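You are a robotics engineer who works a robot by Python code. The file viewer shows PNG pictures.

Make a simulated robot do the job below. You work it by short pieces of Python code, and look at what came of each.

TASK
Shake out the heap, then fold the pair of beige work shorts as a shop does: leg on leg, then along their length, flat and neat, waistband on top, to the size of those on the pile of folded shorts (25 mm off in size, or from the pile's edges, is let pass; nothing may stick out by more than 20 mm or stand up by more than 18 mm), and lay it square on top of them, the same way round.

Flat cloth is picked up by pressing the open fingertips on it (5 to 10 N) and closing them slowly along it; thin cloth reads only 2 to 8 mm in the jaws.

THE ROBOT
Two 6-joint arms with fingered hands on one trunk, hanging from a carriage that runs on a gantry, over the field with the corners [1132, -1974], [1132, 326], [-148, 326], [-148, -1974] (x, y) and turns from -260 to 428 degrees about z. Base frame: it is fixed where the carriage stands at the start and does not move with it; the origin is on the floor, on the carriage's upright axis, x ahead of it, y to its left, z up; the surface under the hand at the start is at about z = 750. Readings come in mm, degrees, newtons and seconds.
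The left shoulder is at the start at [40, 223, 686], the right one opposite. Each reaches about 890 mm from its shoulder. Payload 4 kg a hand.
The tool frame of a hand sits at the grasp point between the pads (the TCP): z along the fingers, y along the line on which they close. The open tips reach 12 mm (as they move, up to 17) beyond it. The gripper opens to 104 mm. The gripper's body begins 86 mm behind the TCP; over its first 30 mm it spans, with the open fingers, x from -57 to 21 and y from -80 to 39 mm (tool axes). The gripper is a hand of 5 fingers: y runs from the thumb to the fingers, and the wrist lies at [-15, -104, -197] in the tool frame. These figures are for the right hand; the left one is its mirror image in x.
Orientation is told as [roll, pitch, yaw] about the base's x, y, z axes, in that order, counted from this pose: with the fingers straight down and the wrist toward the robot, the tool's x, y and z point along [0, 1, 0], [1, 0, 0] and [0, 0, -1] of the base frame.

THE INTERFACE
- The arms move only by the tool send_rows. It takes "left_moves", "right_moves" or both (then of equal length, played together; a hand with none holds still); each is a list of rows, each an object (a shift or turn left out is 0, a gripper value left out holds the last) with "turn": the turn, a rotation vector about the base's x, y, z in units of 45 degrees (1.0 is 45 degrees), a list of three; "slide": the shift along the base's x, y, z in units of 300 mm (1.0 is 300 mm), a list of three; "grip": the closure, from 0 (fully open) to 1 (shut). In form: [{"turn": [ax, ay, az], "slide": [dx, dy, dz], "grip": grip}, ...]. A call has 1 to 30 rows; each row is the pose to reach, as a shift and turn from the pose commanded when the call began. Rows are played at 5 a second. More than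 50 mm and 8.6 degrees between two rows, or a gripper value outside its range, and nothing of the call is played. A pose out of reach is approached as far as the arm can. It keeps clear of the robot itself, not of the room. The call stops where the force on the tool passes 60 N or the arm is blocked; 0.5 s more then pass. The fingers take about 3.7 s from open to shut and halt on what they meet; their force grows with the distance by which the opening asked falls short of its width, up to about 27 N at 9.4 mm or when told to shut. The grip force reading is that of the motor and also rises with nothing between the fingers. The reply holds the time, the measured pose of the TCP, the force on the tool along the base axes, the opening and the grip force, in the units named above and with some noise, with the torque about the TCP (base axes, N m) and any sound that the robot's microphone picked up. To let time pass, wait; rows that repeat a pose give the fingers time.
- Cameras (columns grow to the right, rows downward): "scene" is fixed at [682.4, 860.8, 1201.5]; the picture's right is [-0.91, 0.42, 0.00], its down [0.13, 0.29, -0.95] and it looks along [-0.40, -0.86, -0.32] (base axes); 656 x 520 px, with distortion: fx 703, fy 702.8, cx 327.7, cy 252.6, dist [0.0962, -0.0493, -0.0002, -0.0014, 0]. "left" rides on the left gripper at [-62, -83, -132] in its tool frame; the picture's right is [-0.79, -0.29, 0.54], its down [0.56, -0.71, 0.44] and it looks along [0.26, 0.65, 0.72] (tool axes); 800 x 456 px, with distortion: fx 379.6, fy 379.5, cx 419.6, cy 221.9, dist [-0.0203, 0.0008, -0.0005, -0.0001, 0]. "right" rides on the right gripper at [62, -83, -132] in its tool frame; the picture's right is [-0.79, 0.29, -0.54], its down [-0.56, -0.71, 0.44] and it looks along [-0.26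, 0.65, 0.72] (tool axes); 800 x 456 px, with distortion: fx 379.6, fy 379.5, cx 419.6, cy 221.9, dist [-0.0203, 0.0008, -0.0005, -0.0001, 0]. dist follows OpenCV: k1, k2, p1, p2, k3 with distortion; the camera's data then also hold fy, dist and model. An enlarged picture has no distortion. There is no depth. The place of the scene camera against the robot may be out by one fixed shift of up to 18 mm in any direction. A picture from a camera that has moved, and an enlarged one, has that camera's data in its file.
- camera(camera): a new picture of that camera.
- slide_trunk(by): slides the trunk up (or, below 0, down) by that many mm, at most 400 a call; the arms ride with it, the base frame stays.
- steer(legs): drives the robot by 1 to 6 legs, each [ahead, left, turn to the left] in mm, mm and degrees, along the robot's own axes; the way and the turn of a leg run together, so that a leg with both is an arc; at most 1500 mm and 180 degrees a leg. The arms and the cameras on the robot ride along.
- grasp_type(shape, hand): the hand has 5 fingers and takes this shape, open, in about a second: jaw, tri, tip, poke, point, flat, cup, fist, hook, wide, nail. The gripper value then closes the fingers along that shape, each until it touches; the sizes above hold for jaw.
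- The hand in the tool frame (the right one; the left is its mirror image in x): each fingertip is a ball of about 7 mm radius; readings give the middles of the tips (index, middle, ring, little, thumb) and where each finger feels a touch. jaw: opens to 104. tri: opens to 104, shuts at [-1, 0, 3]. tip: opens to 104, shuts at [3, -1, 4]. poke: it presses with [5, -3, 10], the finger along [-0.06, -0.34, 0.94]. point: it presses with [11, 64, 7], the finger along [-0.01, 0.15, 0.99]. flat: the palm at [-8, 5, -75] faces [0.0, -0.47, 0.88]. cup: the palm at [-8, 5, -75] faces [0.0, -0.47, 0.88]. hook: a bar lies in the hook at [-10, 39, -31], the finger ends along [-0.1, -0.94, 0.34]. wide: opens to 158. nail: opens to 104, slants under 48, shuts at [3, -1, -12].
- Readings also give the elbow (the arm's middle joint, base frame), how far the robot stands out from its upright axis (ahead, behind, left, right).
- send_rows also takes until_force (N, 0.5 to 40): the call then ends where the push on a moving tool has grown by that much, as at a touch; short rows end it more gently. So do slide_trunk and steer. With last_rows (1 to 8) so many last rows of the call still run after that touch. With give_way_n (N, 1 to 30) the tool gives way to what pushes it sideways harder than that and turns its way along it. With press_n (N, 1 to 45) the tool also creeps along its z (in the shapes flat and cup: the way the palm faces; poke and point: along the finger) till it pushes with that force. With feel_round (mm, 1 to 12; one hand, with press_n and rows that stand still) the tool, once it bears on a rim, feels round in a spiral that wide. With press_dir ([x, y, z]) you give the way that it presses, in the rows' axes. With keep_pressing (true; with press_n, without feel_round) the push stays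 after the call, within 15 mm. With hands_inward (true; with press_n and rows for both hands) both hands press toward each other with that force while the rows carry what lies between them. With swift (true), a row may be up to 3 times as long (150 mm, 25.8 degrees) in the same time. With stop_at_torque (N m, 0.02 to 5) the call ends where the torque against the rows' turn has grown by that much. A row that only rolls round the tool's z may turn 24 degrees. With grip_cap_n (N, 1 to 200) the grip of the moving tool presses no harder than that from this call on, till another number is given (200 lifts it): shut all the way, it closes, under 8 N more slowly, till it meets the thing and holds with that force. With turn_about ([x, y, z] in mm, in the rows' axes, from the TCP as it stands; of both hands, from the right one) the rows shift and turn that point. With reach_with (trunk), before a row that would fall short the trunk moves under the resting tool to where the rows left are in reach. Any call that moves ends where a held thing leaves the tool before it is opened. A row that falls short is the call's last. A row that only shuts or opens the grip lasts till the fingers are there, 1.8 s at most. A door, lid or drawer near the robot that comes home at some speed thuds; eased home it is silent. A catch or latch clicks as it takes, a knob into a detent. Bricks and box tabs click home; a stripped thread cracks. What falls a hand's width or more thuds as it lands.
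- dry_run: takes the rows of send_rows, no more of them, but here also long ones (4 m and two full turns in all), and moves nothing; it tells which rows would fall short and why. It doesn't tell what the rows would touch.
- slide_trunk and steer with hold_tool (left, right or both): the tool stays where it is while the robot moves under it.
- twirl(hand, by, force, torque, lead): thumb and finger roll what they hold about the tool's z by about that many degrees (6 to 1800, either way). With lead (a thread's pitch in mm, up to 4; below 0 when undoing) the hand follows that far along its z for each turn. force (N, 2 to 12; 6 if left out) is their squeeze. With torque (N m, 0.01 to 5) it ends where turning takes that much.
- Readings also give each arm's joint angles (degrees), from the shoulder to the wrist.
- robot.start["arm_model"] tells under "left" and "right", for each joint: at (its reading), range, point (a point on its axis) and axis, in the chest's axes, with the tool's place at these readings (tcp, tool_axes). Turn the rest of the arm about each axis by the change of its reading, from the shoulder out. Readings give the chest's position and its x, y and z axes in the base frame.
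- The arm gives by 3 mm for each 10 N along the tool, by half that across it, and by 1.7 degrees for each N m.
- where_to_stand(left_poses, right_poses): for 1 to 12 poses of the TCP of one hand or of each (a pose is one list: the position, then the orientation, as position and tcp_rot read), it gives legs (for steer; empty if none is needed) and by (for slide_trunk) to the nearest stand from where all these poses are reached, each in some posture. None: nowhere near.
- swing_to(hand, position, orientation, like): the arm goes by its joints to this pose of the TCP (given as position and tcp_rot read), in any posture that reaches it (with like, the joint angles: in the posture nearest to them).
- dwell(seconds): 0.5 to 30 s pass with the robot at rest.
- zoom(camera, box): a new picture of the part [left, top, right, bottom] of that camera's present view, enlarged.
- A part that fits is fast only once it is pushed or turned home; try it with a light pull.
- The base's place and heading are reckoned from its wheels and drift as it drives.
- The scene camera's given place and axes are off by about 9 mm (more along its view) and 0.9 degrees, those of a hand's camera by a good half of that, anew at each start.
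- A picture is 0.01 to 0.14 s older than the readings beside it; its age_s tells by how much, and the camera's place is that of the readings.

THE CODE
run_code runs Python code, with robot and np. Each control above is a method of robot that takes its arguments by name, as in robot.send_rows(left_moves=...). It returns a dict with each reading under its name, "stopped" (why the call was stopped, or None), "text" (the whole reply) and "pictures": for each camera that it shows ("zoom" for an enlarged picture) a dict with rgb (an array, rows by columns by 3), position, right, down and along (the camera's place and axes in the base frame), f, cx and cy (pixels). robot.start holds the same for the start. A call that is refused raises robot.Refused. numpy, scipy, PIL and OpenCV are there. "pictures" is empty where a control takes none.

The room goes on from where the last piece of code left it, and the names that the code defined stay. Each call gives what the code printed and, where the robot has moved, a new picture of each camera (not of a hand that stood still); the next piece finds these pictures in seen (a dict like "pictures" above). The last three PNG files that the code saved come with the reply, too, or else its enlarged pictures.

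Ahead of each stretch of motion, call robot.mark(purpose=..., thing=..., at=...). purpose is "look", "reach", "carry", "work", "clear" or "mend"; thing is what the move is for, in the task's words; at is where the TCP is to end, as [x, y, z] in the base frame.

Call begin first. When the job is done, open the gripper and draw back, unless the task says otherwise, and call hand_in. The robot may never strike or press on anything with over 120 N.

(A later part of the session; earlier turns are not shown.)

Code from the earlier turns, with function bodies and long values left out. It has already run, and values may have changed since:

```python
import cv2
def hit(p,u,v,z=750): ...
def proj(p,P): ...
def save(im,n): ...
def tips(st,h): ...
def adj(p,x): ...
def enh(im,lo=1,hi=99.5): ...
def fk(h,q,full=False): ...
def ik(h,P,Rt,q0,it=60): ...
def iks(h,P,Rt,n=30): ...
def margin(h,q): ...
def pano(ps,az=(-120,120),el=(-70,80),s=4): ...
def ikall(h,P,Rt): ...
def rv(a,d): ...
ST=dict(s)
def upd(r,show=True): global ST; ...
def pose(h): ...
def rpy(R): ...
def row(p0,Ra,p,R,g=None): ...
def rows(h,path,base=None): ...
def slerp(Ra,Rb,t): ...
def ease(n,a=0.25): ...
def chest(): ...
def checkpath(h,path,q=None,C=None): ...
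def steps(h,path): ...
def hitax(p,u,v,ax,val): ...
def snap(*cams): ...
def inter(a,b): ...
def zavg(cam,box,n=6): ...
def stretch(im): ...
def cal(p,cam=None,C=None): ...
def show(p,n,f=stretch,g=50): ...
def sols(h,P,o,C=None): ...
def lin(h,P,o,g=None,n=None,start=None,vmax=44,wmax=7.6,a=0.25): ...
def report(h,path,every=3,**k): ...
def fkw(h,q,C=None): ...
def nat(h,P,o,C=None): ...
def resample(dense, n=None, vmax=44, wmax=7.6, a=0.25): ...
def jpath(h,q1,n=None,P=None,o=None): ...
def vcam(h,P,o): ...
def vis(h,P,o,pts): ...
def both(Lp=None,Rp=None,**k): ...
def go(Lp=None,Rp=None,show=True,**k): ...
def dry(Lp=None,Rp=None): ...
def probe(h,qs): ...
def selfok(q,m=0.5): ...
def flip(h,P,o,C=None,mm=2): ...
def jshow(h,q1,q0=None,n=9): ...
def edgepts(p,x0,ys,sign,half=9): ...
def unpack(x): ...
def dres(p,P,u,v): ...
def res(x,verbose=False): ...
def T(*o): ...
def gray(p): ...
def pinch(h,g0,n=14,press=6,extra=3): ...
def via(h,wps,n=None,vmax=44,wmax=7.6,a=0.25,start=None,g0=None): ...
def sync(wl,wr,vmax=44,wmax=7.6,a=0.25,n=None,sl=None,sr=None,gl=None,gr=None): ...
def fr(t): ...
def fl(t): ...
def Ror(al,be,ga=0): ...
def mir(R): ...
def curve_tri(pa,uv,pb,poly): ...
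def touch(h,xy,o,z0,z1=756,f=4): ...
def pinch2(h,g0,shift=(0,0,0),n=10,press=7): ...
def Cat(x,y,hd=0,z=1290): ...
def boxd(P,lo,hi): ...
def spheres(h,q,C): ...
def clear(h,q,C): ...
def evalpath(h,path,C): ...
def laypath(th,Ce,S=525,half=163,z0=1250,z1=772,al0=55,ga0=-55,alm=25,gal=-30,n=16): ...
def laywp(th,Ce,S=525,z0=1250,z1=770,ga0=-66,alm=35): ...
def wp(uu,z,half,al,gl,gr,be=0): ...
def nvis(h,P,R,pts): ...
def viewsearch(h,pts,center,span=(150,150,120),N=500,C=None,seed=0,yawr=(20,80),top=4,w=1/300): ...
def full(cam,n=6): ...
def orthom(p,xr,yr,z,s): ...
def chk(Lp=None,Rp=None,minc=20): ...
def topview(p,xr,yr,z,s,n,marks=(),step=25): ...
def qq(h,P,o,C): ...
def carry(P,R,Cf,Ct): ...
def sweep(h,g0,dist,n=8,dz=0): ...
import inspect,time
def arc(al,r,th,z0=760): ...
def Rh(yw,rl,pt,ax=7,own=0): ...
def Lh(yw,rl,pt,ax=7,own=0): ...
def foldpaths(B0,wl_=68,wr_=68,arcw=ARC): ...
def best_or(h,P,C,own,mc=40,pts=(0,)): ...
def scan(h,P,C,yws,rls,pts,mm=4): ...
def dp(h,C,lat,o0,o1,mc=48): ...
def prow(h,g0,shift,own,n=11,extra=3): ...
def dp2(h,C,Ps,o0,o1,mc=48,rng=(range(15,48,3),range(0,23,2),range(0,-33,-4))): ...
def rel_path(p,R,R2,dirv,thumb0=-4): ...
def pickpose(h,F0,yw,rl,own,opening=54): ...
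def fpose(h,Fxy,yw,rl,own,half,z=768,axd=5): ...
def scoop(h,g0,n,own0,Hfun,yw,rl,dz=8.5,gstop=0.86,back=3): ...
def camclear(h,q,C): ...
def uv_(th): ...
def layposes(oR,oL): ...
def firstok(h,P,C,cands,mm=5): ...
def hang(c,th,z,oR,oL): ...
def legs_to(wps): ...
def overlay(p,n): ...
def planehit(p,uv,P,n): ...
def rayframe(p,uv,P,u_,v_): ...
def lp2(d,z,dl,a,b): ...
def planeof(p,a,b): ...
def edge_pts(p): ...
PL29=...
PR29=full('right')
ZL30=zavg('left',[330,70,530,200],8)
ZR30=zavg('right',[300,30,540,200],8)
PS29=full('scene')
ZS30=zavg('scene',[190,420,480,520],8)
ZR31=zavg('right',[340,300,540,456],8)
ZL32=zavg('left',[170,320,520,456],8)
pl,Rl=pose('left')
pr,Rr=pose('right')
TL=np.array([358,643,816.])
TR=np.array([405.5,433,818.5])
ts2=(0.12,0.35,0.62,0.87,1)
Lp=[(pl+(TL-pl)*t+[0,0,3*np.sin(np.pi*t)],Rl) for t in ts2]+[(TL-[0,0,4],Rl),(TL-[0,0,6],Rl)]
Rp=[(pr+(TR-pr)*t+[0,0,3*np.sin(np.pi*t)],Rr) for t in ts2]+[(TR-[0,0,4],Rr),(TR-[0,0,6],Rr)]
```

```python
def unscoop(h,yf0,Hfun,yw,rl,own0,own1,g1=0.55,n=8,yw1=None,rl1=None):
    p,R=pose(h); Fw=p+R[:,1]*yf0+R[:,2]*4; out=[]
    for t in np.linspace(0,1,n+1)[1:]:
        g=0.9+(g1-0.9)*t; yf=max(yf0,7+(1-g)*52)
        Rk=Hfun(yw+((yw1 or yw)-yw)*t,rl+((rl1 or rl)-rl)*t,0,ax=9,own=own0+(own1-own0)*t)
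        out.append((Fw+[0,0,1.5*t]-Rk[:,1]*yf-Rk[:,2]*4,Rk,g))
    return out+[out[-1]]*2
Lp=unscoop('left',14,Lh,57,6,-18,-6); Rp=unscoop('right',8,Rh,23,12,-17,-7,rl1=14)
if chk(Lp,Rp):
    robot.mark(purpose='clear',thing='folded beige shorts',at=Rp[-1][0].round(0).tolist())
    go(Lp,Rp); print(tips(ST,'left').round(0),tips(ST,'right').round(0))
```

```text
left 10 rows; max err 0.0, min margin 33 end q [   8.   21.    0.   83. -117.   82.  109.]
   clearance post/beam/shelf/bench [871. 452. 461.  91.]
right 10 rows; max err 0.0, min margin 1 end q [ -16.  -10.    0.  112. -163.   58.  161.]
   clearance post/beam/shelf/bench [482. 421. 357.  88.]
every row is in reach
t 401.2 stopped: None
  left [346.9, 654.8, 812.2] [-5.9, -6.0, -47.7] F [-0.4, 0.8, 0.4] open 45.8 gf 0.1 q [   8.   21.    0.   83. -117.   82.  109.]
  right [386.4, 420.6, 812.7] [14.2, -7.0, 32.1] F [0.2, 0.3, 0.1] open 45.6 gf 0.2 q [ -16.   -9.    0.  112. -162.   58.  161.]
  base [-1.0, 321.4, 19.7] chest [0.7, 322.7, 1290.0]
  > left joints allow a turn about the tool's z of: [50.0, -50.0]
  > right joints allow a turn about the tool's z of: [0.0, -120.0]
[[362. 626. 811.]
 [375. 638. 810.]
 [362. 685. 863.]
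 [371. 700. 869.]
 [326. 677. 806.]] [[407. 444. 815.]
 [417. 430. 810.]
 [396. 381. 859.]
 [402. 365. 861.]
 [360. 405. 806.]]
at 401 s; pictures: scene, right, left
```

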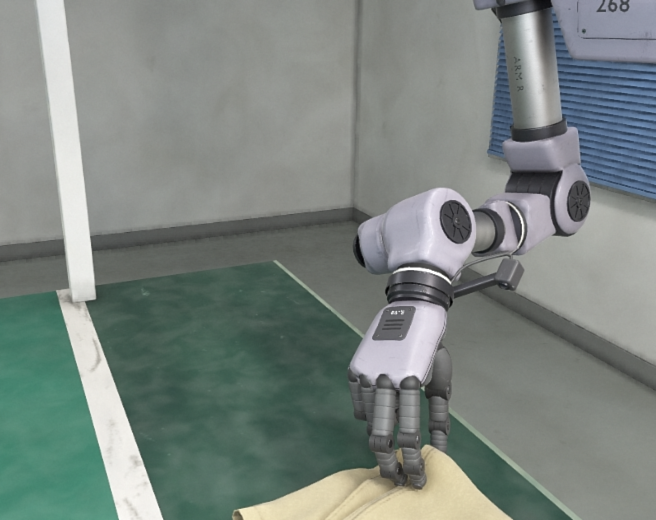

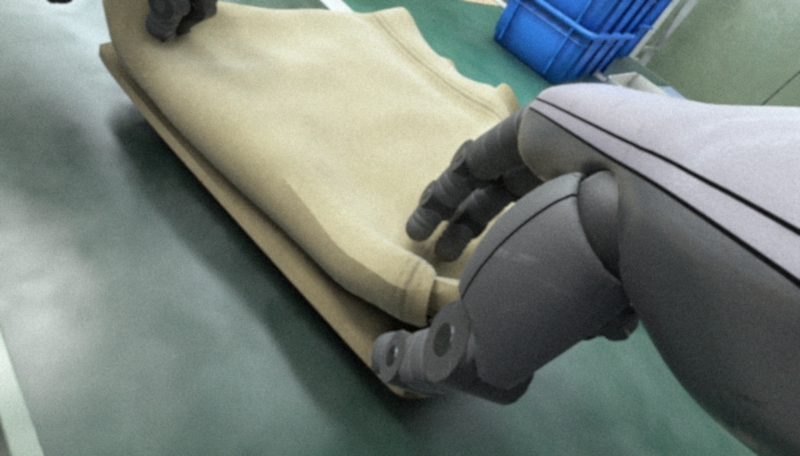

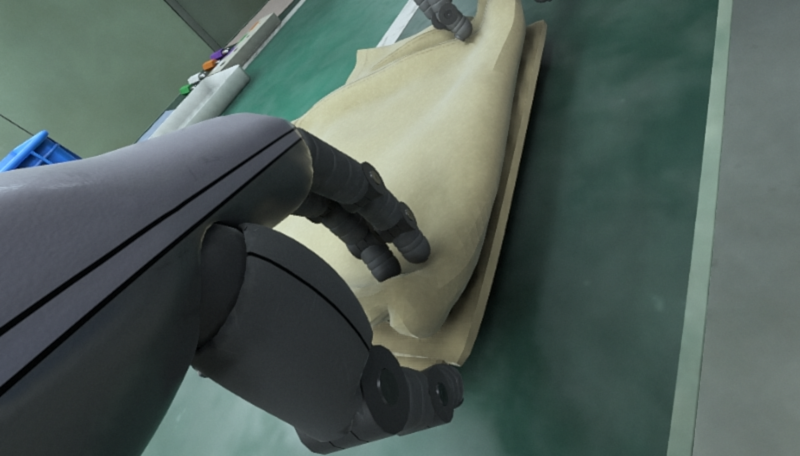

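```python
pts=np.array([(340,660,810),(372,395,805),(595,700,810),(625,520,810),(570,405,800),(470,550,815),(465,685,800),(600,600,800),(355,530,810)],float)
for h,c in(('right',(330,400,930)),('left',(350,740,930))):
    r=viewsearch(h,pts,c,span=(130,130,70),N=1500,yawr=(10,90) if h=='right' else(10,100))
    print(h,r)
```

```text
right 9 / 9 [435. 321. 916.] [ -3. -16.  57.] [ -10.   23.    0.  123. -136.   61.  154.]
right 9 / 9 [444. 328. 937.] [ -3. -14.  58.] [  -4.   22.    0.  124. -137.   69.  156.]
right 9 / 9 [443. 336. 966.] [ -5. -12.  70.] [   3.   21.    0.  123. -130.   79.  147.]
right 9 / 9 [457. 287. 970.] [  4. -13.  63.] [   1.   37.    0.  118. -115.   68.  156.]
right [(9, array([435., 321., 916.]), array([ -3., -16.,  57.]), array([  -9.7,   23. ,    0. ,  123.5, -136.5,   61.4,  153.9])), (9, array([444., 328., 937.]), array([ -3., -14.,  58.]), array([  -4.3,   21.8,    0. ,  124.3, -137.4,   69.3,  155.6])), (9, array([443., 336., 966.]), array([ -5., -12.,  70.]), array([   2.8,   21.4,    0. ,  122.8, -130.4,   79.2,  147. ])), (9, array([457., 287., 970.]), array([  4., -13.,  63.]), array([   0.6,   37.1,    0. ,  118.1, -115.1,   68.4,  155.6]))]
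left 9 / 9 [453. 716. 937.] [ -3.  -6. -46.] [  31.   21.    0.   73. -120.   91.  115.]
left 9 / 9 [465. 730. 944.] [  1.  -5. -57.] [  37.   20.    0.   65. -121.   96.  102.]
left 9 / 9 [427. 763. 909.] [  0. -20. -44.] [ 22.  29.   0.  67. -98.  78. 100.]
left 9 / 9 [480. 763. 945.] [ -5. -13. -56.] [  45.   22.    0.   44. -115.   96.   93.]
left [(9, array([453., 716., 937.]), array([ -3.,  -6., -46.]), array([  31. ,   21.1,    0. ,   72.6, -120. ,   91.1,  114.9])), (9, array([465., 730., 944.]), array([  1.,  -5., -57.]), array([  36.6,   20.3,    0. ,   65.4, -121.4,   95.7,  101.8])), (9, array([427., 763., 909.]), array([  0., -20., -44.]), array([ 22.3,  29.1,   0. ,  67. , -97.6,  78.1, 100.3])), (9, array([480., 763., 945.]), array([ -5., -13., -56.]), array([  45.2,   21.9,    0. ,   43.8, -114.6,   95.6,   93.1]))]
at 401 s; pictures: none, as the robot has not moved
```

```python
pl,Rl=pose('left');pr,Rr=pose('right')
wl=[(pl+[0,0,45],Rl,0.55),((380,715,900),[-2,-14,-46],0.55),((427,763,912),[0,-20,-44],0.55)]
wr=[(pr+[0,-4,45],Rh(27,15,0,ax=9,own=-10),0.55),((410,370,900),[5,-14,48],0.55),((435,321,918),[-3,-16,57],0.55)]
Lp,Rp=sync(wl,wr,vmax=30,wmax=6,gl=0.55,gr=0.55)
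print(min(camclear('left',q,chest()) for q,e,m in checkpath('left',Lp)))
if chk(Lp,Rp):
    robot.mark(purpose='clear',thing='folded beige shorts',at=[435,321,918])
    go(Lp,Rp)
    PL34=full('left',8); PR34=full('right',8); PS34=full('scene')
```

```text
249.49972892183843
left 9 rows; max err 0.0, min margin 31 end q [ 22.  29.   0.  67. -98.  78. 101.]
   clearance post/beam/shelf/bench [873. 382. 389. 101.]
right 9 rows; max err 0.0, min margin 2 end q [ -10.   23.    0.  124. -137.   62.  154.]
   clearance post/beam/shelf/bench [360. 336. 357.  98.]
every row is in reach
t 403.4 stopped: None
  left [427.2, 763.7, 912.0] [-0.1, -19.9, -44.2] F [-0.3, 0.5, 0.1] open 46.0 gf 0.1 q [ 23.  29.   0.  67. -98.  79. 100.]
  right [434.9, 320.7, 918.4] [-3.0, -15.6, 57.0] F [0.2, 0.4, 0.1] open 46.7 gf 0.1 q [  -9.   23.    0.  124. -137.   62.  154.]
  base [-1.0, 321.5, 19.7] chest [0.7, 322.6, 1290.0]
  > left joints allow a turn about the tool's z of: [60.0, -50.0]
  > right joints allow a turn about the tool's z of: [10.0, -80.0]
at 403 s; pictures: scene, right, left
```

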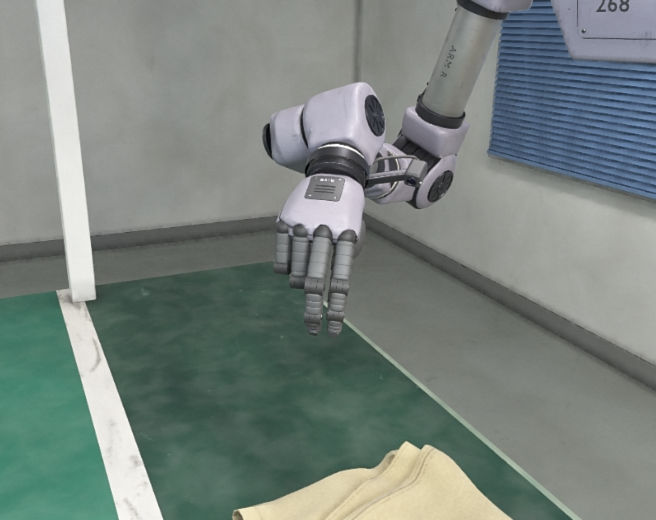

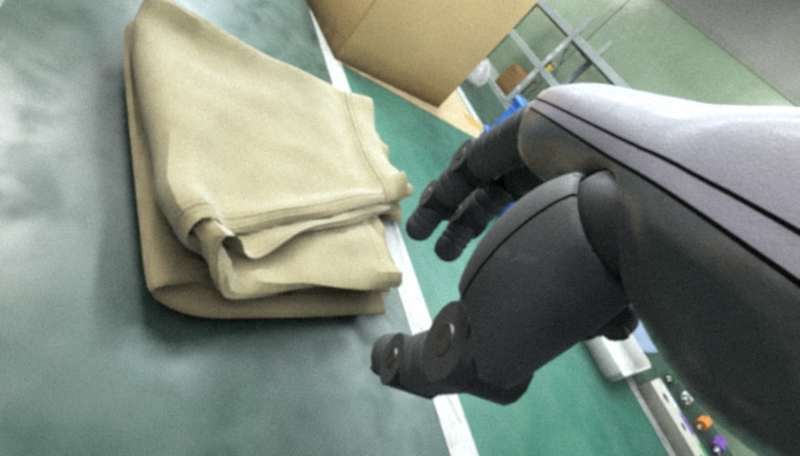

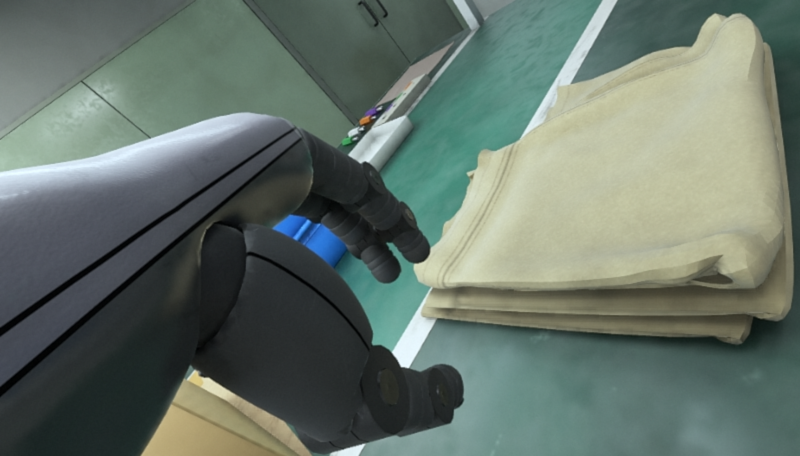

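```python
ZL35=zavg('left',[400,0,800,360],10); ZR35=zavg('right',[100,0,440,330],10); ZS35=zavg('scene',[210,420,520,520],8)
show(ZL35,'a.png'); show(ZR35,'b.png'); show(ZS35,'c.png')
```

```text
at 403 s; pictures: a.png, b.png, c.png
```

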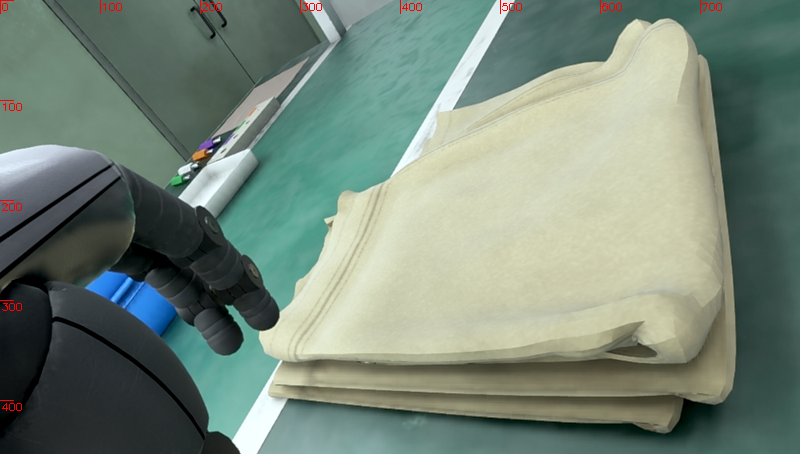

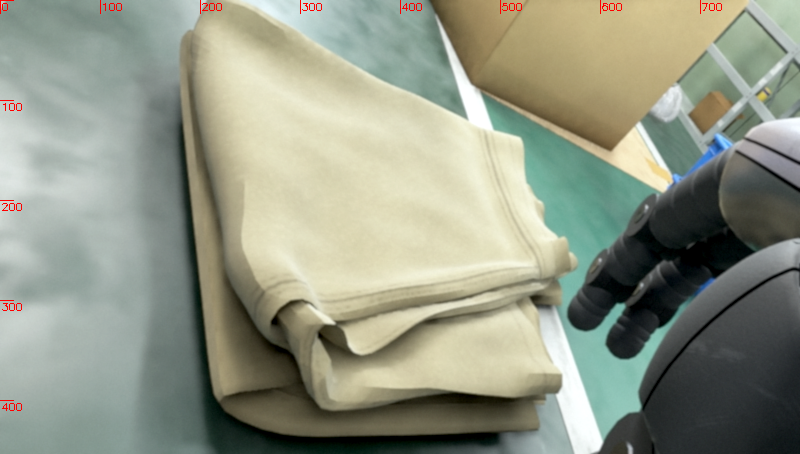

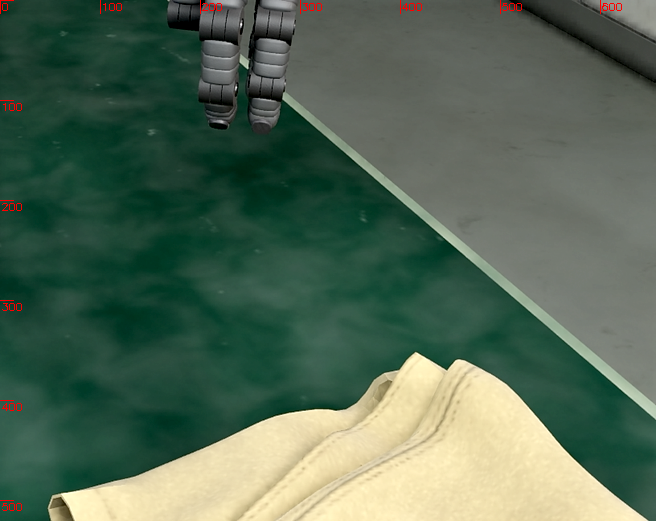

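```python
a8=np.radians(8); U8=np.array([np.cos(a8),np.sin(a8),0]); V8=np.array([-np.sin(a8),np.cos(a8),0]); KP=np.array([337,664.5,0])
def F_(X): X=np.array(X,float); return (round((X-KP)@U8),round((X-KP)@V8),round(X[2]))
def TT(name,*o):
    X,e=T(*o); print(name,X,'pile frame',F_(X),e); return np.array(X)
TT('hem corner',(ZL35,437,112),(ZR35,560,374))
TT('hem corner s',(ZS35,52,497),(ZR35,560,374))
TT('top half side curl',(ZL35,345,191),(ZR35,568,238))
TT('inner band corner',(ZL35,326,219),(ZR35,577,262))
TT('fold end inner',(ZL35,637,19),(ZR35,336,323),(ZS35,415,353))
TT('fold end outer',(ZL35,664,19),(ZR35,303,301),(ZS35,461,360))
TT('band centre corner',(ZL35,262,335),(ZR35,521,138))
TT('band seam centre',(ZL35,298,348),(ZR35,484,130))
TT('band seam side',(ZL35,388,182),(ZR35,535,276))
TT('pile near right',(ZL35,703,56),(ZR35,222,397))
TT('pile near left',(ZL35,722,400),(ZR35,188,32))
TT('inner waist kink',(ZS35,288,413),(ZR35,330,410))
TT('inner waist bulge',(ZS35,335,435),(ZR35,360,354))
print([F_(p) for p in[(593,703,779),(370,392,777)]])
```

```text
hem corner [555.0, 406.0, 805.0] pile frame (180, -286, 805) [0.6, 0.6]
hem corner s [558.0, 406.0, 804.0] pile frame (183, -287, 804) [1.3, 1.3]
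top half side curl [593.0, 528.0, 824.0] pile frame (235, -171, 824) [3.1, 3.1]
inner band corner [630.0, 534.0, 799.0] pile frame (272, -170, 799) [1.8, 1.8]
fold end inner [398.0, 404.0, 825.0] pile frame (24, -266, 825) [3.1, 3.9, 1.0]
fold end outer [383.0, 415.0, 823.0] pile frame (11, -253, 823) [3.9, 5.7, 2.3]
band centre corner [601.0, 681.0, 811.0] pile frame (264, -20, 811) [3.0, 3.0]
band seam centre [564.0, 683.0, 801.0] pile frame (227, -13, 801) [2.0, 2.0]
band seam side [569.0, 499.0, 801.0] pile frame (207, -196, 801) [0.2, 0.2]
pile near right [370.0, 393.0, 775.0] pile frame (-5, -273, 775) [1.6, 1.6]
pile near left [338.0, 665.0, 777.0] pile frame (1, 0, 777) [0.8, 0.8]
inner waist kink [427.0, 377.0, 783.0] pile frame (49, -297, 783) [14.5, 14.5]
inner waist bulge [430.0, 408.0, 795.0] pile frame (56, -267, 795) [5.2, 5.2]
[(259, 2, 779), (-5, -274, 777)]
at 403 s; pictures: none, as the robot has not moved
```

```python
from scipy import ndimage as ndi
def hmap(pa,pb,ar=(-15,290),lr=(-310,15),zs=np.arange(772,840,1.0),s=1.0,sig=7):
    A,L=np.meshgrid(np.arange(ar[1],ar[0],-s),np.arange(lr[1],lr[0],-s),indexing='ij')
    XY=KP[None,None]+A[...,None]*U8+L[...,None]*V8; ca,cb=cal(pa),cal(pb)
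    ga,gb=[np.log(cv2.cvtColor(p['rgb'],cv2.COLOR_RGB2GRAY).astype(np.float32)+5) for p in(pa,pb)]
    S=[]
    for z in zs:
        P=XY.reshape(-1,3).copy();P[:,2]=z; im=[]
        for c,g in((ca,ga),(cb,gb)):
            uv=proj(c,P).astype(np.float32).reshape(*A.shape,2); w=cv2.remap(g,uv[...,0],uv[...,1],cv2.INTER_LINEAR,borderMode=cv2.BORDER_REPLICATE)
            w=cv2.GaussianBlur(w,(0,0),1.0/s)-cv2.GaussianBlur(w,(0,0),3.5/s); w=w/np.sqrt(cv2.GaussianBlur(w*w,(0,0),4/s)+1e-6); im.append(w)
        S.append(cv2.GaussianBlur(im[0]*im[1],(0,0),sig/s))
    return np.array(S),zs,A,L
def showh(S,zs,A,L,n,thr=0.28,z0=790,z1=835):
    S2=ndi.gaussian_filter1d(S,0.7,axis=0); H=zs[S2.argmax(0)]; c=S2.max(0)
    col=cv2.applyColorMap(np.clip((H-z0)/(z1-z0)*255,0,255).astype(np.uint8),cv2.COLORMAP_JET)[...,::-1].copy(); col[c<thr]=60
    col=cv2.resize(col,None,fx=2.4,fy=2.4,interpolation=cv2.INTER_NEAREST)
    for i in range(10,H.shape[0],20):
        for j in range(10,H.shape[1],25):
            if c[i,j]>thr: cv2.putText(col,str(int(H[i,j]-700)),(int(j*2.4)-10,int(i*2.4)+4),0,0.42,(0,0,0),1)
    for i in range(10,H.shape[0],20): cv2.putText(col,str(int(A[i,0])),(0,int(i*2.4)-8),0,0.33,(255,255,255),1)
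    for j in range(10,H.shape[1],25): cv2.putText(col,str(int(L[0,j])),(int(j*2.4)-10,9),0,0.33,(255,255,255),1)
    save(col,n); return H,c
t0=time.time(); ZLh=zavg('left',[400,0,800,340],24); ZRh=zavg('right',[110,0,420,320],24)
S,zs,A_,L_=hmap(ZLh,ZRh); H,c_=showh(S,zs,A_,L_,'a.png'); print(time.time()-t0)
```

```text
13.977417230606079
at 403 s; pictures: a.png
```

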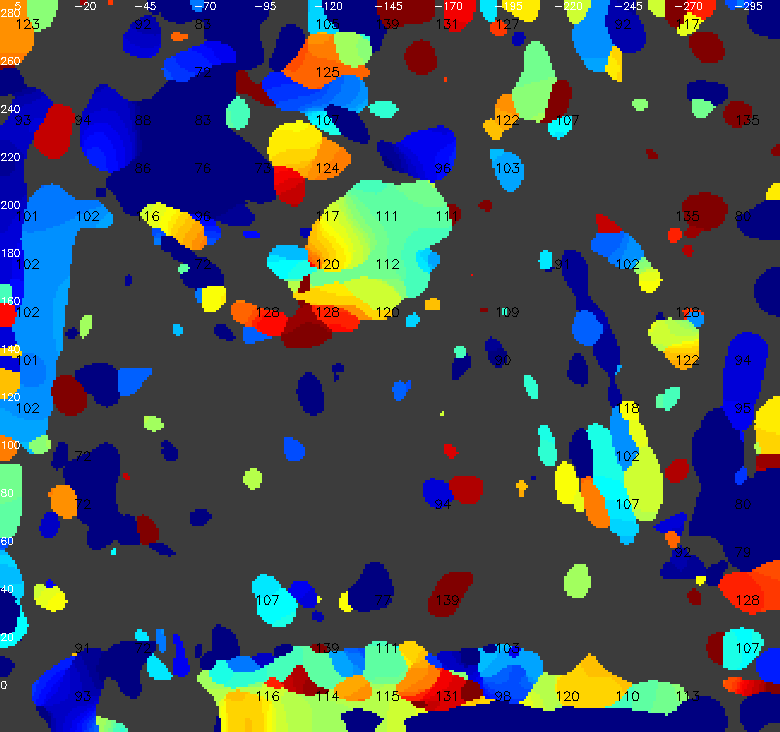

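```python
def palmpose(h,al,lat,z,yw=88,own=-28,rl=0):
    R=(Rh if h=='right' else Lh)(yw,rl,0,ax=8,own=own); pm=np.array([-8 if h=='right' else 8,5,-75.])
    P=KP+U8*al+V8*lat+[0,0,z]; return P-R@pm,R
C=chest()
for h,lat in(('right',-272),('left',-5)):
    for yw in(90,80,70,60):
        out=[]
        for z in(880,792):
            P,R=palmpose(h,18,lat,z,yw); q=flip(h,P,R,C,mm=2); out.append(None if q is None else (q[[0,1,3,4,5,6]].round(0).tolist(),np.round(clear(h,q,C)).tolist()))
        print(h,yw,P.round(0),(R@np.array([0,-0.47,0.88])).round(2),out)
```

```text
right 90 [380. 427. 723.] [ 0. -0. -1.] [([-2.0, 2.0, 85.0, -112.0, 77.0, 89.0], [419.0, 421.0, 357.0, 64.0]), ([1.0, 1.0, 65.0, -108.0, 71.0, 72.0], [424.0, 421.0, 357.0, -22.0])]
right 80 [386. 429. 723.] [-0. -0. -1.] [([-6.0, 1.0, 89.0, -113.0, 68.0, 93.0], [426.0, 421.0, 357.0, 64.0]), ([-3.0, 0.0, 70.0, -107.0, 62.0, 76.0], [434.0, 421.0, 357.0, -23.0])]
right 70 [391. 429. 723.] [-0. -0. -1.] [([-10.0, -0.0, 93.0, -115.0, 59.0, 98.0], [437.0, 421.0, 357.0, 64.0]), ([-8.0, -2.0, 74.0, -106.0, 52.0, 78.0], [450.0, 421.0, 357.0, -23.0])]
right 60 [397. 429. 723.] [-0. -0. -1.] [([-14.0, -2.0, 97.0, -119.0, 50.0, 103.0], [453.0, 421.0, 357.0, 65.0]), ([-11.0, -4.0, 77.0, -105.0, 43.0, 80.0], [471.0, 421.0, 357.0, -24.0])]
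left 90 [352. 630. 723.] [-0.  0. -1.] [([20.0, 17.0, 54.0, -104.0, 102.0, 67.0], [861.0, 479.0, 494.0, 68.0]), ([28.0, 14.0, 25.0, -111.0, 95.0, 47.0], [861.0, 544.0, 490.0, -9.0])]
left 80 [357. 630. 723.] [-0.  0. -1.] [([15.0, 18.0, 61.0, -99.0, 94.0, 74.0], [863.0, 491.0, 494.0, 66.0]), ([21.0, 15.0, 36.0, -103.0, 89.0, 55.0], [863.0, 560.0, 494.0, -14.0])]
left 70 [363. 631. 723.] [-0.  0. -1.] [([10.0, 18.0, 67.0, -96.0, 84.0, 80.0], [865.0, 503.0, 494.0, 65.0]), ([14.0, 15.0, 45.0, -97.0, 81.0, 62.0], [865.0, 565.0, 494.0, -18.0])]
left 60 [368. 633. 723.] [-0.  0. -1.] [([5.0, 19.0, 73.0, -94.0, 74.0, 85.0], [868.0, 515.0, 494.0, 64.0]), ([9.0, 15.0, 52.0, -93.0, 72.0, 67.0], [868.0, 565.0, 494.0, -20.0])]
at 403 s; pictures: none, as the robot has not moved
```

```python
nm=['upper','elbow','forearm','fa_end','link5','wrist-hand','hand','camera']
for h,lat in(('right',-272),('left',-5)):
  for own in(-28,-22):
    P,R=palmpose(h,18,lat,792,88,own); q=flip(h,P,R,C,mm=2); S=spheres(h,q,C).reshape(8,5,4)
    print(h,own,[(n,(s[:,2]-s[:,3]).min().round(0),s[(s[:,2]-s[:,3]).argmin(),:3].round(0).tolist()) for n,s in zip(nm,S)][1:])
```

```text
right -28 [('elbow', np.float64(878.0), [144.0, 130.0, 946.0]), ('forearm', np.float64(744.0), [400.0, 218.0, 794.0]), ('fa_end', np.float64(728.0), [400.0, 218.0, 794.0]), ('link5', np.float64(736.0), [400.0, 218.0, 794.0]), ('wrist-hand', np.float64(762.0), [407.0, 327.0, 810.0]), ('hand', np.float64(757.0), [400.0, 423.0, 799.0]), ('camera', np.float64(781.0), [334.0, 286.0, 801.0])]
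right -22 [('elbow', np.float64(878.0), [141.0, 128.0, 946.0]), ('forearm', np.float64(762.0), [406.0, 219.0, 812.0]), ('fa_end', np.float64(746.0), [406.0, 219.0, 812.0]), ('link5', np.float64(754.0), [406.0, 219.0, 812.0]), ('wrist-hand', np.float64(770.0), [407.0, 329.0, 818.0]), ('hand', np.float64(755.0), [400.0, 424.0, 797.0]), ('camera', np.float64(792.0), [334.0, 288.0, 812.0])]
left -28 [('elbow', np.float64(936.0), [100.0, 684.0, 1004.0]), ('forearm', np.float64(756.0), [292.0, 827.0, 806.0]), ('fa_end', np.float64(740.0), [292.0, 827.0, 806.0]), ('link5', np.float64(748.0), [292.0, 827.0, 806.0]), ('wrist-hand', np.float64(762.0), [350.0, 734.0, 810.0]), ('hand', np.float64(757.0), [370.0, 640.0, 799.0]), ('camera', np.float64(781.0), [268.0, 753.0, 801.0])]
left -22 [('elbow', np.float64(928.0), [85.0, 681.0, 996.0]), ('forearm', np.float64(771.0), [296.0, 828.0, 821.0]), ('fa_end', np.float64(755.0), [296.0, 828.0, 821.0]), ('link5', np.float64(763.0), [296.0, 828.0, 821.0]), ('wrist-hand', np.float64(770.0), [350.0, 732.0, 818.0]), ('hand', np.float64(755.0), [370.0, 639.0, 797.0]), ('camera', np.float64(792.0), [269.0, 751.0, 812.0])]
at 403 s; pictures: none, as the robot has not moved
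```

```python
for h,lats in(('right',(-252,-175)),('left',(-28,-100))):
  for lat in lats:
    for yw in(10,20,30,40,50):
        out=[]
        for z in(860,798):
            P,R=palmpose(h,10,lat,z,yw); q=flip(h,P,R,C,mm=2)
            if q is None: out.append(None); continue
            S=spheres(h,q,C).reshape(8,5,4); out.append((q[[0,1,3,4,5,6]].round(0).astype(int).tolist(),int((S[2:5,:,2]-S[2:5,:,3]).min())))
        print(h,lat,yw,out)
```

```text
right -252 10 [None, None]
right -252 20 [None, None]
right -252 30 [None, None]
right -252 40 [None, None]
right -252 50 [([-18, -9, 95, -124, 39, 101], 794), ([-15, -10, 80, -109, 33, 82], 732)]
right -175 10 [None, None]
right -175 20 [None, None]
right -175 30 [None, None]
right -175 40 [None, None]
right -175 50 [None, None]
left -28 10 [([-14, 10, 94, -120, 25, 123], 802), ([-12, 4, 79, -95, 20, 90], 731)]
left -28 20 [([-12, 11, 90, -107, 33, 109], 796), ([-10, 7, 76, -92, 30, 86], 731)]
left -28 30 [([-9, 13, 87, -101, 42, 100], 794), ([-7, 9, 73, -91, 40, 82], 732)]
left -28 40 [([-6, 15, 83, -97, 52, 93], 793), ([-3, 11, 69, -91, 51, 79], 732)]
left -28 50 [([-2, 16, 78, -95, 62, 88], 793), ([1, 13, 64, -92, 61, 75], 733)]
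left -100 10 [([-16, -2, 96, -131, 26, 122], 802), ([-14, -6, 80, -104, 19, 89], 731)]
left -100 20 [([-14, 1, 94, -119, 33, 110], 797), ([-12, -2, 79, -102, 28, 87], 731)]
left -100 30 [([-11, 3, 91, -113, 42, 103], 795), ([-9, 1, 77, -101, 38, 84], 732)]
left -100 40 [([-8, 5, 87, -108, 51, 97], 794), ([-6, 3, 73, -100, 48, 81], 732)]
left -100 50 [([-4, 7, 83, -106, 61, 92], 793), ([-2, 5, 69, -101, 58, 78], 733)]
at 403 s; pictures: none, as the robot has not moved
```

```python
robot.mark(purpose='reach',thing='fold edge of the beige shorts on the pile',at=[360,630,760])
upd(robot.grasp_type(shape='flat',hand='left'))
tp=np.array(ST['left_fingertips']); n_=np.array([0,-0.47,0.88]); n_/=np.linalg.norm(n_); f_=np.array([0,n_[2],-n_[1]]); pm=np.array([8,5,-75.])
print(tp); print('across, along, below palm'); print(np.c_[(tp-pm)[:,0],(tp-pm)@f_,(tp-pm)@n_].round(1))
```

```text
t 404.3 stopped: None
  left [427.0, 763.3, 912.0] [0.0, -19.8, -44.2] F [-0.2, 0.6, 0.3] open 96.0 gf 0.1 q [ 23.  29.   0.  67. -98.  79. 101.]
  right [434.7, 321.0, 918.2] [-3.0, -15.6, 56.9] F [0.1, 0.4, 0.1] open 46.7 gf 0.0 q [  -9.   23.    0.  124. -137.   62.  155.]
  base [-1.0, 321.4, 19.7] chest [0.7, 322.6, 1290.0]
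[[-15.3  93.2 -20.8]
 [ 10.3 102.2 -16.6]
 [ 33.8  92.5 -19.1]
 [ 57.5  66.3 -28.7]
 [-44.1  54.6 -45. ]]
across, along, below palm
[[-23.3 103.3   6.3]
 [  2.3 113.3   5.7]
 [ 25.8 103.5   8.1]
 [ 49.5  75.9  12. ]
 [-52.1  57.9   3.1]]
at 404 s; pictures: scene, left
```

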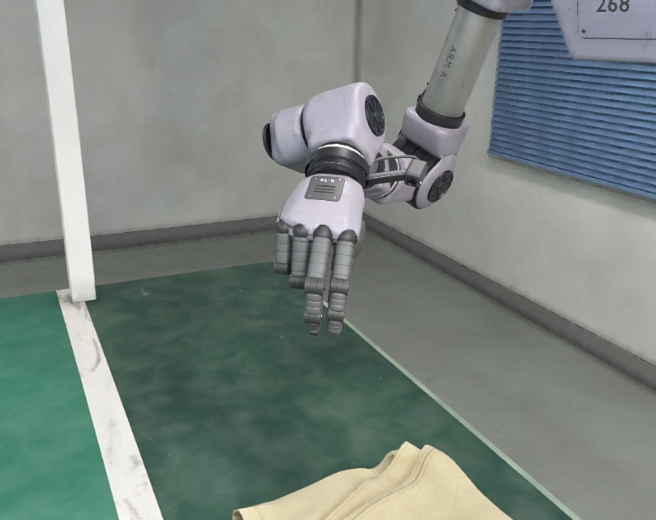

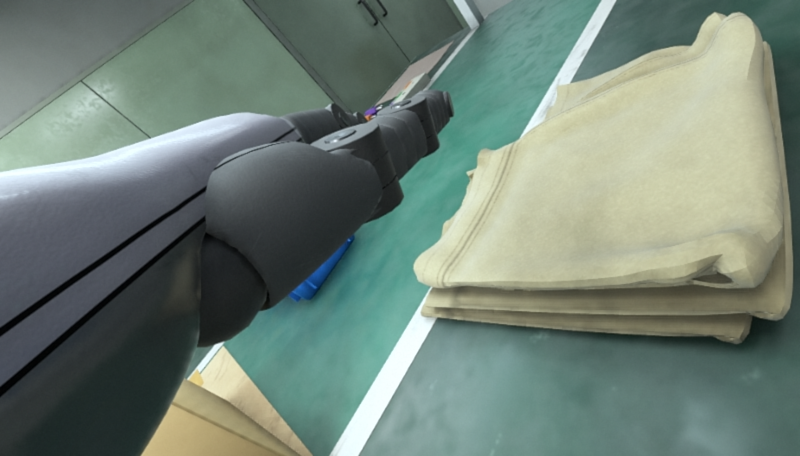

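```python
def patpose(al_tip,lat,z_under,yw=0,own=-32,rl=-3):
    R=Lh(yw,0,0,ax=8,own=own); fw=R@f_; R=rv(fw,-rl)@R if False else R
    fwh=fw*[1,1,0]; fwh/=np.linalg.norm(fwh); R=rv(fwh,-rl)@R
    tw=tp@R.T; ref=(tw[0]+tw[2])/2
    P=KP+U8*al_tip+V8*lat+[0,0,z_under+7]-ref; return P,R,(P+tw)
P,R,tw=patpose(38,-55,799); print([F_(x) for x in tw])
for C_ in((0.7,322.6,19.7),(0,322,10),(0,322,3),(-40,322,5),(-60,322,0)):
    C=Cat(*C_); print(C_)
    for lat in(-55,-150,-245):
        out=[]
        for yw in(0,10,20):
            qs=[flip('left',*patpose(38,lat,z,yw)[:2],C,mm=3) for z in(850,797)]
            if any(q is None for q in qs): out.append(None); continue
            S=spheres('left',qs[1],C).reshape(8,5,4); out.append((qs[1][[0,1,3,4,5,6]].round(0).astype(int).tolist(),S[3,0,:3].round(0).astype(int).tolist()))
        print('  ',lat,out)
```

```text
[(38, -80, 806), (48, -54, 808), (38, -30, 806), (11, -6, 802), (-8, -108, 804)]
(0.7, 322.6, 19.7)
   -55 [([-26, -8, 89, -67, 11, 51], [111, 543, 803]), ([-24, 1, 87, -75, 20, 65], [100, 605, 796]), ([-21, 8, 84, -77, 29, 69], [103, 658, 794])]
   -150 [None, None, ([-24, -5, 86, -89, 28, 67], [116, 562, 795])]
   -245 [None, None, None]
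(0, 322, 10)
   -55 [([-31, -8, 97, -32, 4, 21], [123, 524, 826]), ([-31, 3, 92, -51, 12, 47], [103, 588, 805]), ([-29, 12, 89, -57, 21, 57], [102, 646, 799])]
   -150 [None, None, ([-29, -2, 90, -74, 21, 59], [116, 554, 798])]
   -245 [None, None, None]
(0, 322, 3)
   -55 [([-37, 14, 114, 134, 13, -121], [138, 615, 902]), ([-36, 3, 99, -23, 7, 21], [111, 571, 826]), ([-35, 13, 93, -37, 16, 41], [104, 632, 809])]
   -150 [([-36, -3, 111, 141, 8, -145], [142, 539, 886]), None, ([-33, -1, 93, -58, 16, 48], [116, 543, 805])]
   -245 [None, None, None]
(-40, 322, 5)
   -55 [([-29, 14, 108, 151, 12, -139], [131, 629, 891]), ([-28, 4, 92, -42, 7, 40], [105, 583, 810]), ([-27, 13, 88, -52, 17, 55], [102, 644, 801])]
   -150 [None, None, ([-26, -1, 89, -70, 16, 59], [116, 554, 798])]
   -245 [None, None, None]
(-60, 322, 0)
   -55 [([-30, 16, 110, 141, 17, -126], [136, 619, 899]), ([-29, 4, 97, -13, 1, 14], [114, 568, 833]), ([-28, 14, 89, -39, 13, 46], [103, 636, 806])]
   -150 [([-28, -1, 108, 142, 14, -144], [143, 538, 887]), None, ([-26, 1, 89, -61, 12, 53], [116, 549, 801])]
   -245 [None, None, None]
at 404 s; pictures: none, as the robot has not moved
```

```python
C=chest()
P1,R1,tw=patpose(36,-56,799,yw=20); print([F_(x) for x in tw],P1)
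Lp=via('left',[(P1+[15,50,105],Lh(35,0,0,ax=8,own=-27)),(P1+[0,0,60],R1),(P1+[0,0,26],R1)],vmax=34,wmax=6)
for w in Lp[::2]: print((w[0]+tp@w[1].T)[:,2].min().round(0),end=' ')
report('left',Lp)
if dry(Lp,None):
    robot.mark(purpose='reach',thing='fold edge of the beige shorts on the pile',at=P1.round(0).tolist())
    go(Lp,None); print([F_(x) for x in tips(ST,'left')])
    show(zavg('right',[40,0,300,160],6),'a.png')
```

```text
[(27, -79, 806), (45, -58, 808), (45, -33, 806), (27, -1, 802), (-25, -90, 804)] [312.6 622.6 739.5]
959.0 940.0 908.0 880.0 840.0 left 10 rows; max err 0.0, min margin 33 end q [-23.  10.   0.  90. -82.  28.  78.]
every row is in reach
t 406.8 stopped: None
  left [312.4, 622.2, 765.5] [3.7, -32.1, -14.0] F [0.0, 0.0, -0.1] open 0.0 gf 0.1 q [-23.  10.   0.  90. -82.  28.  77.]
  right [434.5, 321.1, 918.2] [-3.0, -15.6, 56.9] F [0.0, 0.0, 0.1] open 46.7 gf 0.0 q [  -9.   23.    0.  124. -137.   62.  155.]
  base [-1.0, 321.4, 19.7] chest [0.6, 322.6, 1290.0]
  > left joints allow a turn about the tool's z of: [150.0, -30.0]
[(27, -80, 837), (46, -60, 838), (46, -34, 838), (31, -2, 840), (-24, -88, 834)]
at 407 s; pictures: scene, left, a.png
```

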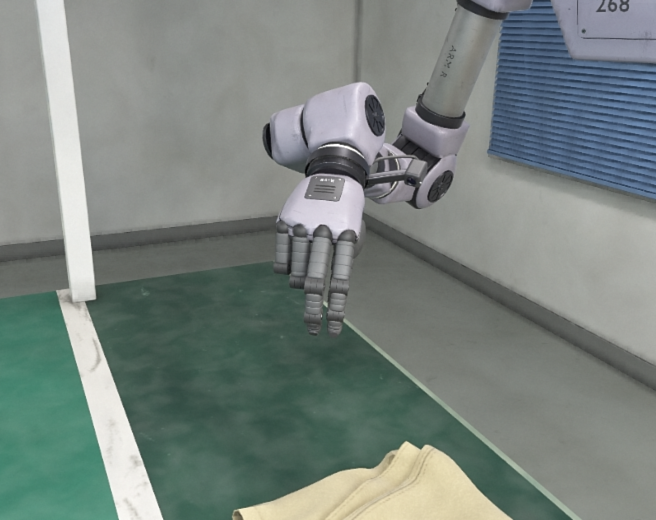

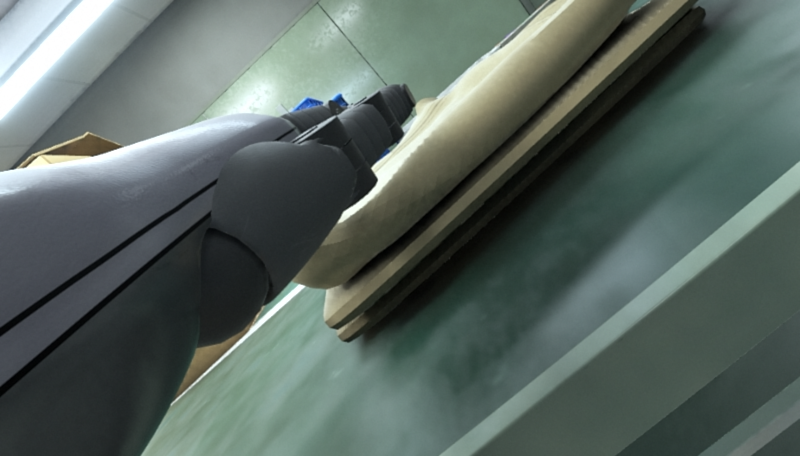

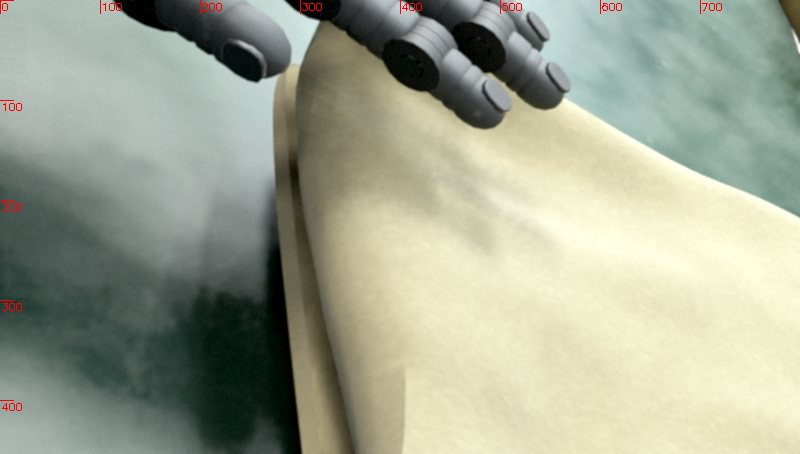

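```python
PLp0=full('left')
def prof(p,uvs,al=22): return [F_(planehit(p,uv,KP+U8*al,U8)) for uv in uvs]
def planehit(p,uv,P,n):
    c=cal(p); a=hit(c,uv[0],uv[1],c['position'][2]-100)-c['position']; 
    return c['position']+a*((P-c['position'])@n)/(a@n)
def frontview(p,al=20,lr=(-310,20),zr=(745,850),s=2.4):
    L,Z=np.meshgrid(np.arange(lr[1],lr[0],-1/s),np.arange(zr[1],zr[0],-1/s)); P=KP[None]+U8[None]*al+L.reshape(-1,1)*V8[None]; P[:,2]=Z.ravel()
    uv=proj(cal(p),P).astype(np.float32).reshape(*L.shape,2); im=cv2.remap(stretch(p['rgb']),uv[...,0],uv[...,1],cv2.INTER_LINEAR).copy()
    for z in range(750,850,10):
        y=int((zr[1]-z)*s); im[y,::6]=(255,0,0); cv2.putText(im,str(z),(0,y),0,0.33,(255,255,0),1)
    for l in range(0,-310,-50): x=int((lr[1]-l)*s); im[::6,x]=(255,0,0); cv2.putText(im,str(l),(x,10),0,0.33,(255,255,0),1)
    return im
print(cal(PLp0)['position'],F_(cal(PLp0)['position'])); save(frontview(PLp0),'a.png')
p,R=pose('left')
robot.mark(purpose='work',thing='fold edge of the beige shorts on the pile',at=(p-[0,0,30]).round(0).tolist())
go([(p-[0,0,d],R) for d in np.arange(4.5,42,4.5)],None,until_force=5)
upd(robot.send_rows(left_moves=[{}]*7,press_n=14,press_dir=[0,0,-1])); print([F_(x) for x in tips(ST,'left')])
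show(zavg('right',[40,0,300,160],6),'b.png')
```

```text
[169.3 584.2 830.8] (-177, -56, 831)
t 409.0 stopped: None
  left [313.2, 622.5, 726.4] [3.7, -32.4, -14.0] F [-0.6, 0.0, 2.9] open 0.0 gf 0.1 q [-20.   7.   0.  81. -73.  30.  64.]
  right [434.8, 321.1, 918.2] [-3.0, -15.6, 56.9] F [0.1, 0.1, 0.2] open 46.7 gf 0.1 q [  -9.   23.    0.  124. -137.   62.  154.]
  base [-1.0, 321.4, 19.7] chest [0.7, 322.7, 1290.1]
  > left joints allow a turn about the tool's z of: [150.0, -40.0]
t 410.9 stopped: None
  left [315.4, 622.4, 721.4] [4.0, -33.8, -14.3] F [-1.1, -0.4, 12.4] open 0.0 gf 0.0 q [-20.   6.   0.  79. -69.  31.  59.]
  right [435.3, 321.4, 918.3] [-3.0, -15.7, 56.9] F [0.1, 0.0, 0.2] open 46.7 gf 0.0 q [  -9.   23.    0.  124. -137.   62.  154.]
  base [-1.0, 321.4, 19.7] chest [1.0, 322.8, 1290.1]
  > left joints allow a turn about the tool's z of: [150.0, -40.0]
[(28, -80, 796), (47, -60, 797), (47, -33, 798), (32, -1, 797), (-23, -88, 790)]
at 411 s; pictures: scene, left, a.png, b.png
```

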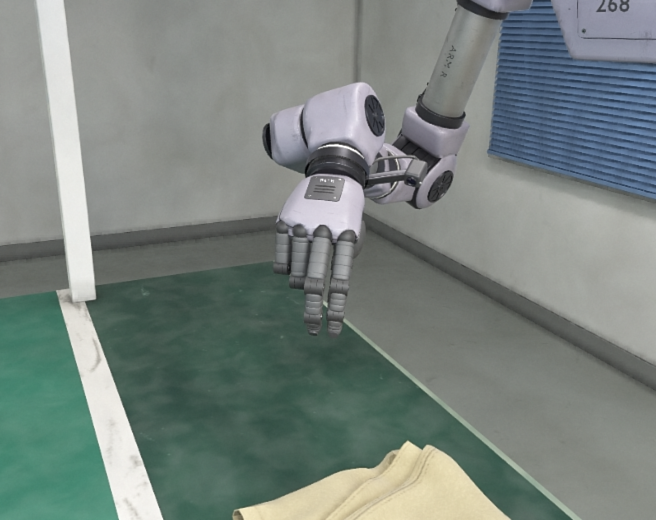

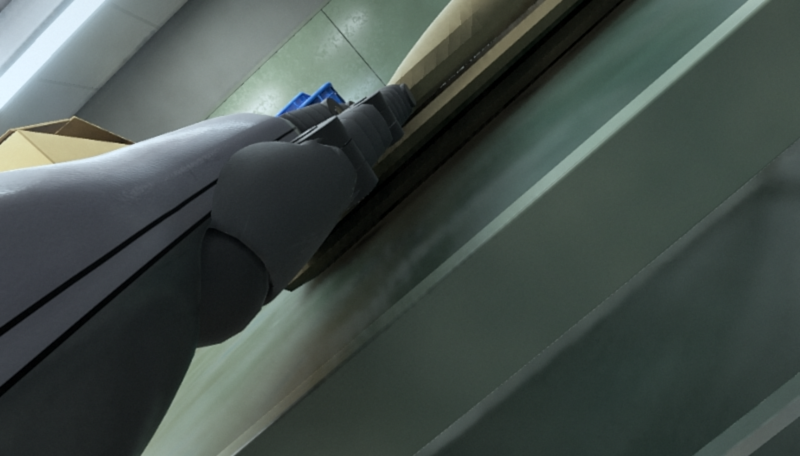

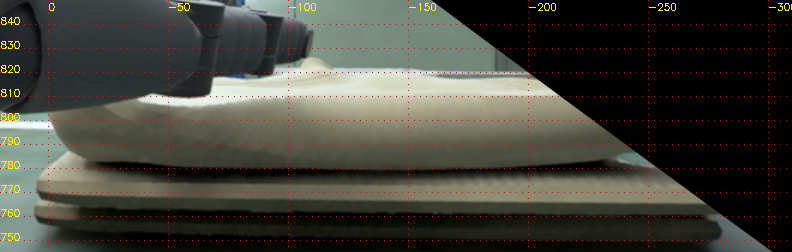

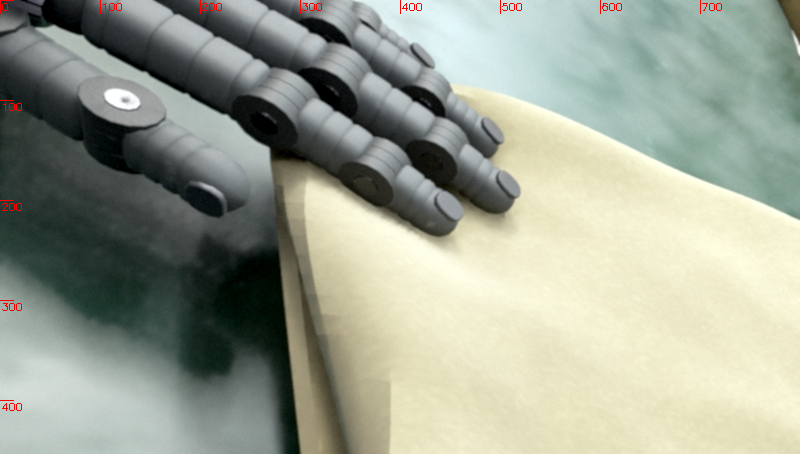

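```python
P2,R2,tw=patpose(36,-142,799,yw=20)
Lp=via('left',[(P1+[0,0,16],R1),(P1+[0,0,28]-V8*20,R1),(P2+[0,0,28],R2)],vmax=22)
report('left',Lp)
if dry(Lp,None):
    robot.mark(purpose='reach',thing='fold edge of the beige shorts on the pile',at=P2.round(0).tolist())
    go(Lp,None); PLp1=full('left'); save(np.vstack([frontview(PLp0),frontview(PLp1)]),'a.png')
    show(zavg('right',[40,0,300,160],6),'b.png')
```

```text
left 7 rows; max err 0.0, min margin 20 end q [-26.  -3.   0.  93. -96.  28.  79.]
every row is in reach
t 412.8 stopped: None
  left [321.7, 536.8, 760.7] [3.2, -30.1, -13.4] F [0.0, 0.2, 0.0] open 0.0 gf 0.0 q [ -26.   -2.    0.   93. -100.   28.   82.]
  right [434.6, 321.0, 918.3] [-3.0, -15.6, 56.9] F [0.1, 0.3, 0.2] open 46.7 gf 0.0 q [  -9.   23.    0.  124. -137.   62.  155.]
  base [-1.0, 321.5, 19.7] chest [0.6, 322.6, 1290.0]
  > left joints allow a turn about the tool's z of: [130.0, -20.0]
at 413 s; pictures: scene, left, a.png, b.png
```

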